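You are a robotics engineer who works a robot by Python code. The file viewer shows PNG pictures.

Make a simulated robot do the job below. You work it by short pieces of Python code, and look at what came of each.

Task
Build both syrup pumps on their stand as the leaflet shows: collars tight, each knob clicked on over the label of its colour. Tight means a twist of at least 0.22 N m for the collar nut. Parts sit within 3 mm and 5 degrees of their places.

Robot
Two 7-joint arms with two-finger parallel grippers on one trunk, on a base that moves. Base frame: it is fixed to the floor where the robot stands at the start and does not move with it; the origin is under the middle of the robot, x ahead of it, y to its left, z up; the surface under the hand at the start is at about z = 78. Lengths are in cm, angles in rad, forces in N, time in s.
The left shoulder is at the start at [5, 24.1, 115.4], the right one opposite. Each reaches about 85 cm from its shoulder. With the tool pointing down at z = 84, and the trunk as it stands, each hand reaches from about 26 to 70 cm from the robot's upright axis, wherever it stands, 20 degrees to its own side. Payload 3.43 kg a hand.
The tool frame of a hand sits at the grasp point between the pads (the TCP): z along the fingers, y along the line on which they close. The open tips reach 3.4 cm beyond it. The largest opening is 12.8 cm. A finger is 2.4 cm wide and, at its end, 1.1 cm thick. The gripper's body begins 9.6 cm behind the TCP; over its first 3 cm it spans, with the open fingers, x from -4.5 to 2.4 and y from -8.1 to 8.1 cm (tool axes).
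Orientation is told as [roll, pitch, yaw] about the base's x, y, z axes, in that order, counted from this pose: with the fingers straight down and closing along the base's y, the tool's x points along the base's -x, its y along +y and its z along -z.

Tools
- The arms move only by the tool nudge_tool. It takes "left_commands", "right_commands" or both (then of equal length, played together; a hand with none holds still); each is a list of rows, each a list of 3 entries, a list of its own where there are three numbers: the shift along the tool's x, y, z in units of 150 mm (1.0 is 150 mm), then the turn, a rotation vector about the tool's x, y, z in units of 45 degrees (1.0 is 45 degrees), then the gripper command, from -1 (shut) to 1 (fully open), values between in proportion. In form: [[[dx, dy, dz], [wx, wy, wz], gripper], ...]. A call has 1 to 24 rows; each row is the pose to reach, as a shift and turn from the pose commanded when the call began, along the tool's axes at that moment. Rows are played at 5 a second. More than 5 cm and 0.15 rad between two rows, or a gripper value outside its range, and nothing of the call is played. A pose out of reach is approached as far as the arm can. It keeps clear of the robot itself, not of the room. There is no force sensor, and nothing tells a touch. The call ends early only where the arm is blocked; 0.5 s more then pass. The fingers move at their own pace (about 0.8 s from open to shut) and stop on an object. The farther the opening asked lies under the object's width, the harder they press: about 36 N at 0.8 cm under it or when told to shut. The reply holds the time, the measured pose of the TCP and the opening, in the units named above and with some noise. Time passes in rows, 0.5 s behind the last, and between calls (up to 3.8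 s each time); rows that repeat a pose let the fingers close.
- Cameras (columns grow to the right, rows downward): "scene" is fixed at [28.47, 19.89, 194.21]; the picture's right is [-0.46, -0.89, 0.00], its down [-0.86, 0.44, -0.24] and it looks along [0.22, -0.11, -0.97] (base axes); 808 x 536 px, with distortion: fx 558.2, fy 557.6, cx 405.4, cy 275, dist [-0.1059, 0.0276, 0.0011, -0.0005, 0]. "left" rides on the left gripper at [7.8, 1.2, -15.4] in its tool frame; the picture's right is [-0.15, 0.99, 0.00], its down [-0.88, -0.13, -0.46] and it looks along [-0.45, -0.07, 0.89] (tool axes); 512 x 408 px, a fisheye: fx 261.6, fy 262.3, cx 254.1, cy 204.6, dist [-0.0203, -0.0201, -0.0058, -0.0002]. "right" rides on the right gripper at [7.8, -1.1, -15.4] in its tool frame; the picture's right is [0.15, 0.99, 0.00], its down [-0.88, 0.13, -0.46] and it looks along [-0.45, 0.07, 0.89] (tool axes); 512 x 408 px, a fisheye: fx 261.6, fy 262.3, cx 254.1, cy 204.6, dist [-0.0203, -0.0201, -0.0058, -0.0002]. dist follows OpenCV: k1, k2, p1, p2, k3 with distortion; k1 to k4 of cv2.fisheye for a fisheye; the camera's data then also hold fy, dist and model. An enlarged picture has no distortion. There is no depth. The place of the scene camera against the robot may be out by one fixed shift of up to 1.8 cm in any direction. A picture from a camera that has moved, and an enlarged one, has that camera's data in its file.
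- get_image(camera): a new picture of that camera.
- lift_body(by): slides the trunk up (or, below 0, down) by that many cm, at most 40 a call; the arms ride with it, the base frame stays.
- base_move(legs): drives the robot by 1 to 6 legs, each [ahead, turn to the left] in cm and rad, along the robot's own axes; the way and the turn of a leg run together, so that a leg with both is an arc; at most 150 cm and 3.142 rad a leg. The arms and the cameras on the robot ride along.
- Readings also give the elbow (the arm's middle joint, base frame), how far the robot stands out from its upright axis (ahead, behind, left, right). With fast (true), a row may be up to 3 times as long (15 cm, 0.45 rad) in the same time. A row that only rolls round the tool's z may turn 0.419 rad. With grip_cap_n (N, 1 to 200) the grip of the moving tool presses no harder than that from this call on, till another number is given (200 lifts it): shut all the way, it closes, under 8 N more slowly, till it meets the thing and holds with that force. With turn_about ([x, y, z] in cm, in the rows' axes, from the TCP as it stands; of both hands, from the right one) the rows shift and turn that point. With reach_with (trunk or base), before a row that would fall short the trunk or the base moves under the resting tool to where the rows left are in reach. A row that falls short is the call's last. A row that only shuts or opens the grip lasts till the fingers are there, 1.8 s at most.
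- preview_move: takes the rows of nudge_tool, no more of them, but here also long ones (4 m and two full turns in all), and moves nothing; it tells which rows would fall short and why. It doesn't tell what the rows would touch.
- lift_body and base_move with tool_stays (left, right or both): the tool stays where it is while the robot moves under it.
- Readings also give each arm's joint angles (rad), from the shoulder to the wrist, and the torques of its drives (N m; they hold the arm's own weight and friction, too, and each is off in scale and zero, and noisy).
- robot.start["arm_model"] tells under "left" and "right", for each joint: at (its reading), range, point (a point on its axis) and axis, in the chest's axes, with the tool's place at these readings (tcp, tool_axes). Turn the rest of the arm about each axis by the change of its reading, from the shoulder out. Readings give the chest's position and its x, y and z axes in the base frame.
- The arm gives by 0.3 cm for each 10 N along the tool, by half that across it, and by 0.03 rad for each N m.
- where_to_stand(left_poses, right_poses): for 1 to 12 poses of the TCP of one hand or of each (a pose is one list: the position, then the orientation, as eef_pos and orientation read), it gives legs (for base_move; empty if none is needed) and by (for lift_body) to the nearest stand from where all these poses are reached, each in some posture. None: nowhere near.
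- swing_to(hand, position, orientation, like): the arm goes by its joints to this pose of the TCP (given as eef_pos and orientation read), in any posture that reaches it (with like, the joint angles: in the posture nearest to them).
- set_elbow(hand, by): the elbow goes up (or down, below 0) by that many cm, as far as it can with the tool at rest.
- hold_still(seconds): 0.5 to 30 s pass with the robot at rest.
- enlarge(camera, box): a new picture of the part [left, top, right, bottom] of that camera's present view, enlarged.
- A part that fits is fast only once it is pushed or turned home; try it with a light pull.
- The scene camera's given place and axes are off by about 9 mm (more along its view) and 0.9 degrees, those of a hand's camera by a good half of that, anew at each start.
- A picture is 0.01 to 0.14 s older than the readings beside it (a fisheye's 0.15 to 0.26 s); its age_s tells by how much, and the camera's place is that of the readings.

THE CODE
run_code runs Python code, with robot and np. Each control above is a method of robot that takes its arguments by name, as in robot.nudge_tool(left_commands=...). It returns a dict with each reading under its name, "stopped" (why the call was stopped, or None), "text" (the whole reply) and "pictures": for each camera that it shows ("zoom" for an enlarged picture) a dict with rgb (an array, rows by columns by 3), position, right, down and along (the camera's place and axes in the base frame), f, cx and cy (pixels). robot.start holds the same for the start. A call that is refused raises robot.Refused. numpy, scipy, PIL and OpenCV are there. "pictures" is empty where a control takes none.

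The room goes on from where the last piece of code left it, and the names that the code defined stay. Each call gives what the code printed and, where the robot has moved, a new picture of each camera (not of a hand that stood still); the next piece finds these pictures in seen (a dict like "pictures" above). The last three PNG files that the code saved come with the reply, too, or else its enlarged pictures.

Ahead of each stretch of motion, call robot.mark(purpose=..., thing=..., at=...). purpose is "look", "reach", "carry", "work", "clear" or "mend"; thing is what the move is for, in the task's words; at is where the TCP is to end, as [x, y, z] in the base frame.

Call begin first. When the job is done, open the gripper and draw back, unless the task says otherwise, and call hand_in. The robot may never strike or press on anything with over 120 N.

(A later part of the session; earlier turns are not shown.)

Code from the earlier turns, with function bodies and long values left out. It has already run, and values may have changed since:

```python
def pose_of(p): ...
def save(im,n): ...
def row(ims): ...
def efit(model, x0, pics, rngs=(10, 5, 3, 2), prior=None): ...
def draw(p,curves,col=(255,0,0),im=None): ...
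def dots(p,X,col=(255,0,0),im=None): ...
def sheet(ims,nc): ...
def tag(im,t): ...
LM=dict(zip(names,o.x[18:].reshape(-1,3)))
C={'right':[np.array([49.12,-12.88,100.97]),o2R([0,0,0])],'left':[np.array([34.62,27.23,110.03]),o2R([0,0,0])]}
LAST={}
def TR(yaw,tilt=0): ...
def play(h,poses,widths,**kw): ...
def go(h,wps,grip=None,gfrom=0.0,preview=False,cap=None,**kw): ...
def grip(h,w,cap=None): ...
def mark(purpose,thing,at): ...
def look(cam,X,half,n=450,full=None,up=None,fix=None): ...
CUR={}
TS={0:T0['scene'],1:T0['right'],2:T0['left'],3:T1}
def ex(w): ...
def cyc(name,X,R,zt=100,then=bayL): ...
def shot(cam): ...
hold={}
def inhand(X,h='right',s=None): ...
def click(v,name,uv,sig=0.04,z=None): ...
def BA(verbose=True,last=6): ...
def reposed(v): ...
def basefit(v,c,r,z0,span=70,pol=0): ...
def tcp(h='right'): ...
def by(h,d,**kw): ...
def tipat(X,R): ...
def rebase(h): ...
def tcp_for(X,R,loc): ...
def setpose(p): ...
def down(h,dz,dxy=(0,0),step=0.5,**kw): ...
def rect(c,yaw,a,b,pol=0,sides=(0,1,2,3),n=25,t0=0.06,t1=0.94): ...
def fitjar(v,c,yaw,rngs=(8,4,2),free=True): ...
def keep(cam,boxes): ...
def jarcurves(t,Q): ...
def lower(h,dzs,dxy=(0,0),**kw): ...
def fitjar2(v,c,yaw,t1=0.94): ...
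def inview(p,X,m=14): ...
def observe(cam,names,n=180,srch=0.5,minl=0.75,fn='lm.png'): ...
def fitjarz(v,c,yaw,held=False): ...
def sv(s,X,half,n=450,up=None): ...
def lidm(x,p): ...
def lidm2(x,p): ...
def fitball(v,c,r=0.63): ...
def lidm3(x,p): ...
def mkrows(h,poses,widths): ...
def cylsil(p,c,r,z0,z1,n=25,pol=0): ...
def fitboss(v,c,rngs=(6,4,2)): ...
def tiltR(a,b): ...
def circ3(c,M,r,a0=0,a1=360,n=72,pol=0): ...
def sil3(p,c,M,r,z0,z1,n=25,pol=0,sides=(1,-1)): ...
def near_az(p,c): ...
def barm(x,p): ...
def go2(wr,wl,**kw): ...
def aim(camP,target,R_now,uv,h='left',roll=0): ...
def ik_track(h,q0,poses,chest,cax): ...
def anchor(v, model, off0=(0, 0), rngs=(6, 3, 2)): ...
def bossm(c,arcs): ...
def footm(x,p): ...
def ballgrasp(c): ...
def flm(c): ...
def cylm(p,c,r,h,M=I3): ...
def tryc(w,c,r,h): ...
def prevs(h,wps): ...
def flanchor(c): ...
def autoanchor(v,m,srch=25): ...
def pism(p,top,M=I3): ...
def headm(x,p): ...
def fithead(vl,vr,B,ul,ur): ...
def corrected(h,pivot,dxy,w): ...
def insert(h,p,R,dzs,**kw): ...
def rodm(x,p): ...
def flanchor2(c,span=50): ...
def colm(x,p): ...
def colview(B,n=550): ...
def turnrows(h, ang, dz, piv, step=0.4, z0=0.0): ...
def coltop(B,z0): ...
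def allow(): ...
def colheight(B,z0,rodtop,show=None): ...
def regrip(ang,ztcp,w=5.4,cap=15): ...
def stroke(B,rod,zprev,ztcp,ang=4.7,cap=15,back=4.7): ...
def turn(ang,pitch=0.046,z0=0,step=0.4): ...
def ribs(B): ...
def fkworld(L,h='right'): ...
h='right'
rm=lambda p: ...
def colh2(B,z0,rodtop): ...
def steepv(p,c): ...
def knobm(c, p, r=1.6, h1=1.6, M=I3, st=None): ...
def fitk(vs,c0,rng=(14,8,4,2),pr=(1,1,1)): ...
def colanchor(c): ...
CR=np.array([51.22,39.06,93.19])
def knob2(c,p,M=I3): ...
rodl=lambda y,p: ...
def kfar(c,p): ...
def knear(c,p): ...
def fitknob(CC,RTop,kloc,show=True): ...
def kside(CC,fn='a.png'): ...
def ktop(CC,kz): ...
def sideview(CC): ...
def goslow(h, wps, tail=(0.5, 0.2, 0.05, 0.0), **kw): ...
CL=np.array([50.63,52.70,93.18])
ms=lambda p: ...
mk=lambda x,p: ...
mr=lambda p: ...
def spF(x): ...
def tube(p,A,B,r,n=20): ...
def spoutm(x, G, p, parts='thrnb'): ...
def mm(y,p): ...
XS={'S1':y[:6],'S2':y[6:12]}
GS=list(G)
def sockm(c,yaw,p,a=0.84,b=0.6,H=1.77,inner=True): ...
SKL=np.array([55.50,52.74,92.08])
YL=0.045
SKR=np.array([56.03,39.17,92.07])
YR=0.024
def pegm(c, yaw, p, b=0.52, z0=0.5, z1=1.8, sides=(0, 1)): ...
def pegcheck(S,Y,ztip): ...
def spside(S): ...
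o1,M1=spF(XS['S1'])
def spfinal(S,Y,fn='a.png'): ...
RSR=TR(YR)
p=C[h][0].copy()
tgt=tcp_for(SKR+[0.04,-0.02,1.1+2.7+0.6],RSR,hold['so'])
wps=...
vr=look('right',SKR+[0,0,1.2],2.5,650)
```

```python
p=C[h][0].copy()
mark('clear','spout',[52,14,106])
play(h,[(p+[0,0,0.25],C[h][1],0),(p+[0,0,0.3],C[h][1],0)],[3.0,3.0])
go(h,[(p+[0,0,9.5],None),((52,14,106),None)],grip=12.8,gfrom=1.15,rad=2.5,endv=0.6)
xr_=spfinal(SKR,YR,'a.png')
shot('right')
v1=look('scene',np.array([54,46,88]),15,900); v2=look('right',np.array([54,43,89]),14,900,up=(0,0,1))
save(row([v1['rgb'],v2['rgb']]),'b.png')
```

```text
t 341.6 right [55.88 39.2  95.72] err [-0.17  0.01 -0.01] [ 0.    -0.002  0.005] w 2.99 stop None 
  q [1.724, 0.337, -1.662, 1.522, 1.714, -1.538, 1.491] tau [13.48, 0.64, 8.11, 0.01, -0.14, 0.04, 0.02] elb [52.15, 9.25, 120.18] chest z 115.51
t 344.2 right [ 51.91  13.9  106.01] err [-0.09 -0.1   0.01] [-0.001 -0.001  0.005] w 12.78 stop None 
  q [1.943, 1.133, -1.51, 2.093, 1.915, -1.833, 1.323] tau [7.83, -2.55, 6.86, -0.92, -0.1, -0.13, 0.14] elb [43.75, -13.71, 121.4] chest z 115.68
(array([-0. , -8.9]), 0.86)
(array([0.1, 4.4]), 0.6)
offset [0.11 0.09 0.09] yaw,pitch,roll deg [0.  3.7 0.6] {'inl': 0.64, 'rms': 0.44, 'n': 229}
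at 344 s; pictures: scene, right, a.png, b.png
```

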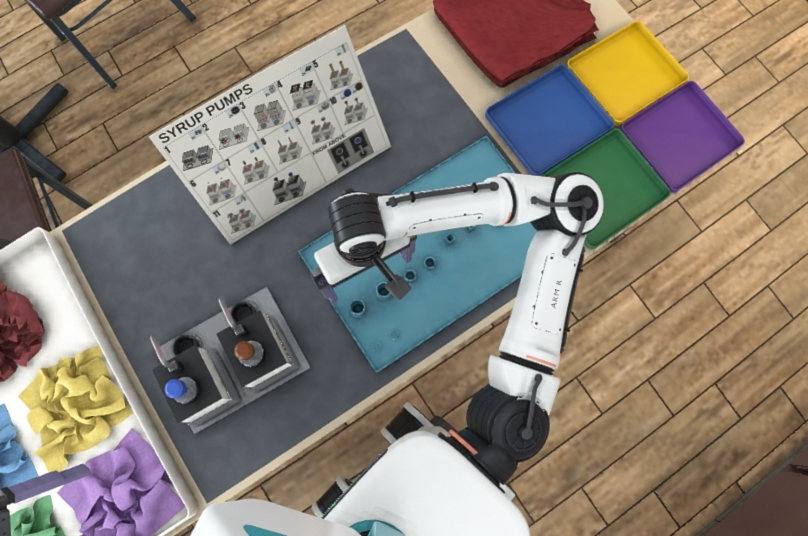

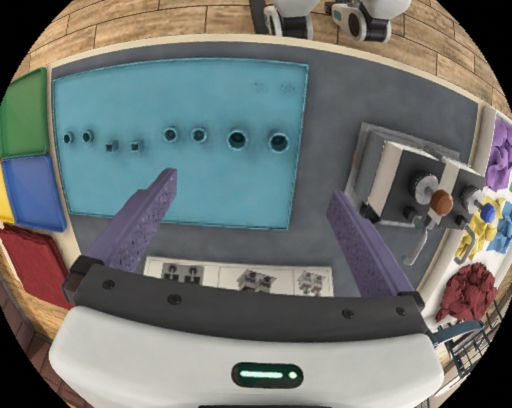

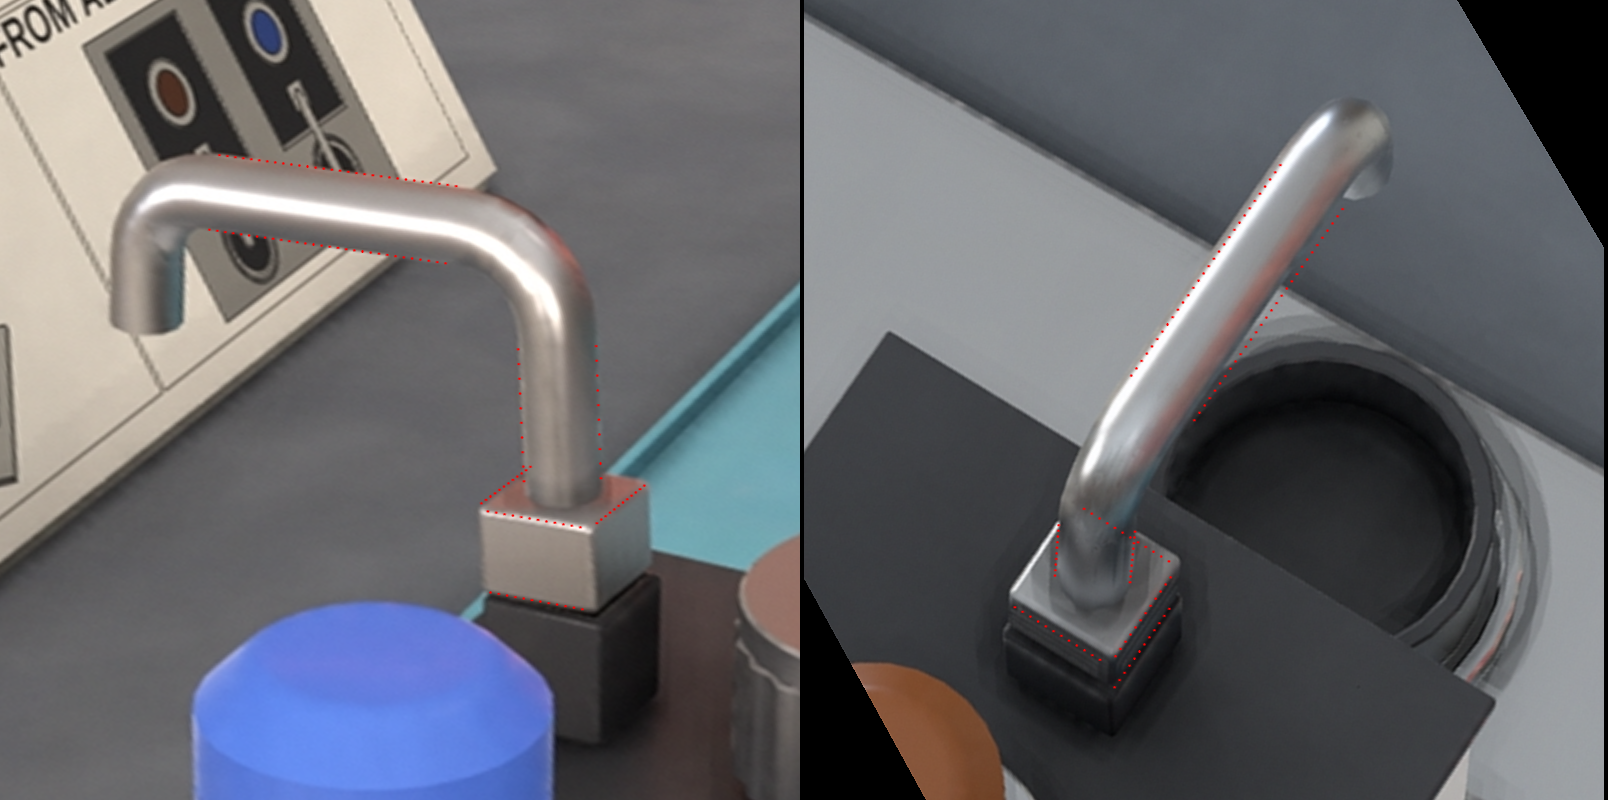

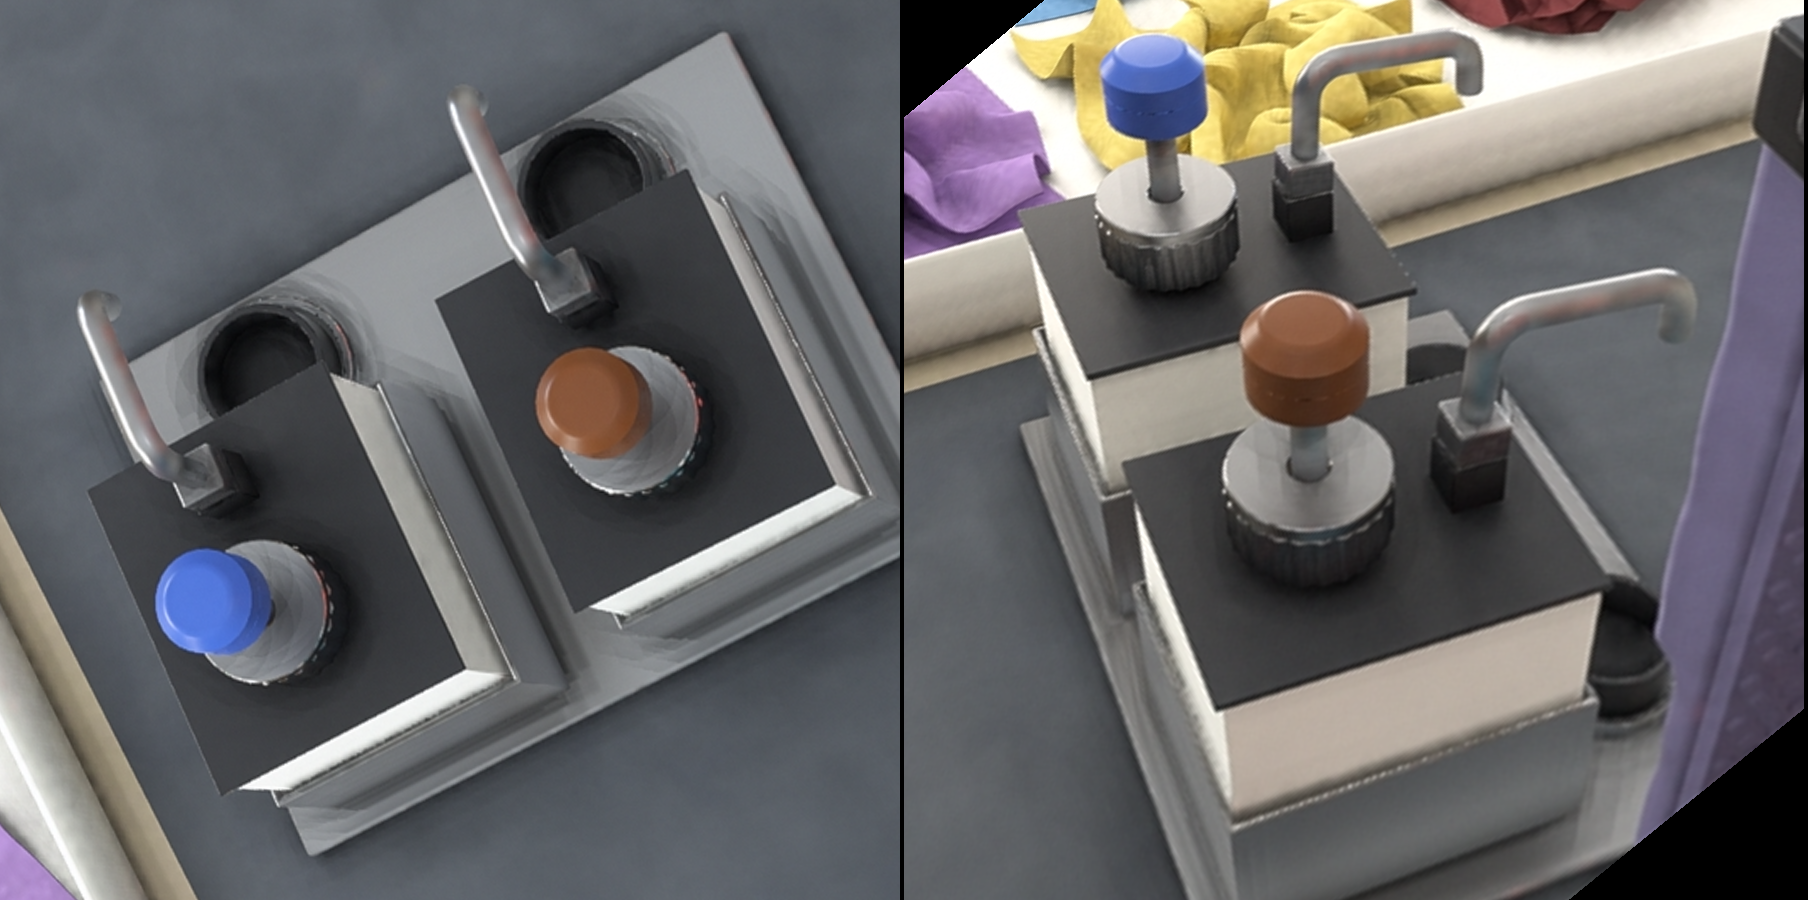

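```python
shot('scene'); shot('left')
ims=[]
for k in ['plFR','plNR','plNL','oRNR','oRNL','bLNL','bLNR','oRFR']:
    ims.append(tag(dots(look('scene',LM[k],1.2,220),[LM[k]]),k))
save(sheet(ims,8),'a.png')
for k,cc in (('L',CL),('R',CR)):
    v=look('scene',np.array([cc[0]+1.2,cc[1],90.3]),9,900)
    x,q=efit(lambda x,p:rect((x[0],x[1],90.3),x[2],5.718,4.70,n=40),[cc[0]+1.45,cc[1],0.04],[v],(12,6,3,2)); print('lid',k,x.round(3),q)
print('pocket L',(LM['bLNL']+LM['bLFR'])/2,'pocket R',(LM['oRNR']+LM['oRFL']+LM['oRFR']+LM['oRNL'])/4)
ims=[]
for k,cc in (('L',CL),('R',CR)):
    v=look('left',cc+[0,0,2.6],4.0,600,up=(0,0,1)); autoanchor(v,colanchor(cc)); u=pose_of(v)[1][:,0].copy(); u[2]=0; u/=np.linalg.norm(u)
    k0=np.array([cc[0],cc[1],96.25]); y,q=efit(lambda y,p:knobm(k0+u*y[0]+[0,0,y[1]],p,1.6,1.65),[0,0],[v],(8,4,2)); print('knob',k,'side',round(y[0],2),'bottom z',round(96.25+y[1],2),q)
    ims.append(draw(v,knobm(k0+u*y[0]+[0,0,y[1]],v,1.6,1.65)))
save(row(ims),'b.png')
s0=sv(0,np.array([55,15,79]),45,700)['rgb'] if 0 in TS else None
save(np.hstack([robot.start['pictures']['scene']['rgb'],CUR['scene']['rgb']]),'c.png')
```

```text
lid L [52.16  52.663  0.05 ] {'inl': 0.97, 'rms': 0.34, 'n': 158}
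lid R [52.69  39.132  0.027] {'inl': 0.95, 'rms': 0.27, 'n': 159}
pocket L [51.993 52.723 84.754] pocket R [52.681 39.166 84.805]
knob L side -0.04 bottom z 96.28 {'inl': 0.86, 'rms': 0.45, 'n': 110}
knob R side -0.01 bottom z 96.29 {'inl': 0.77, 'rms': 0.52, 'n': 110}
at 344 s; pictures: a.png, b.png, c.png
```

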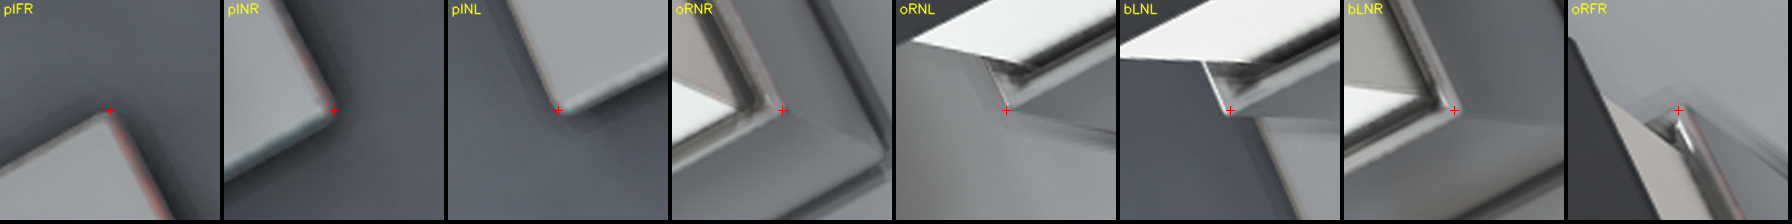

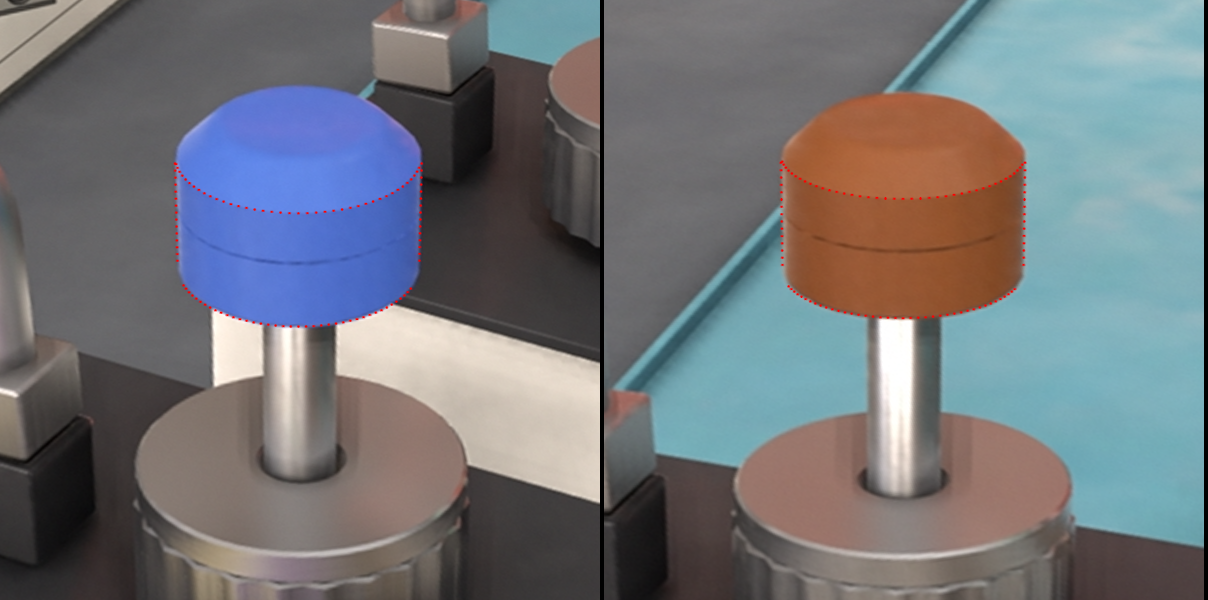

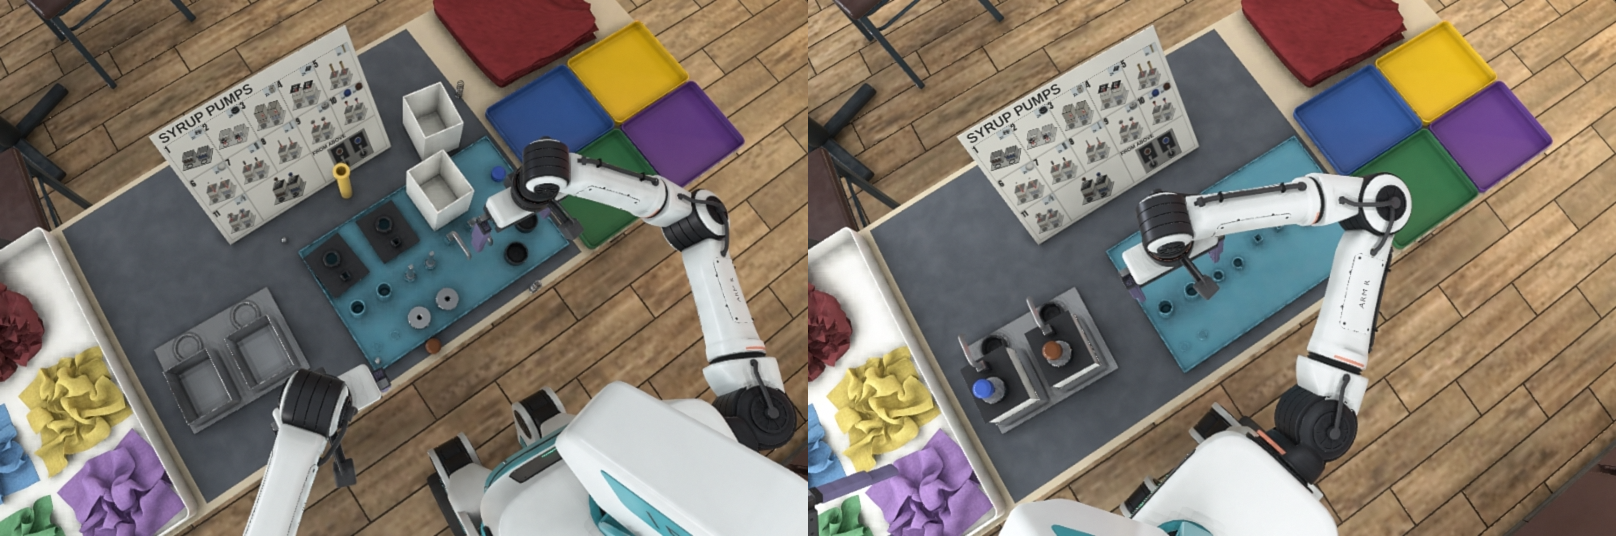

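Request:
hand_in()

```text
Handed in.
```

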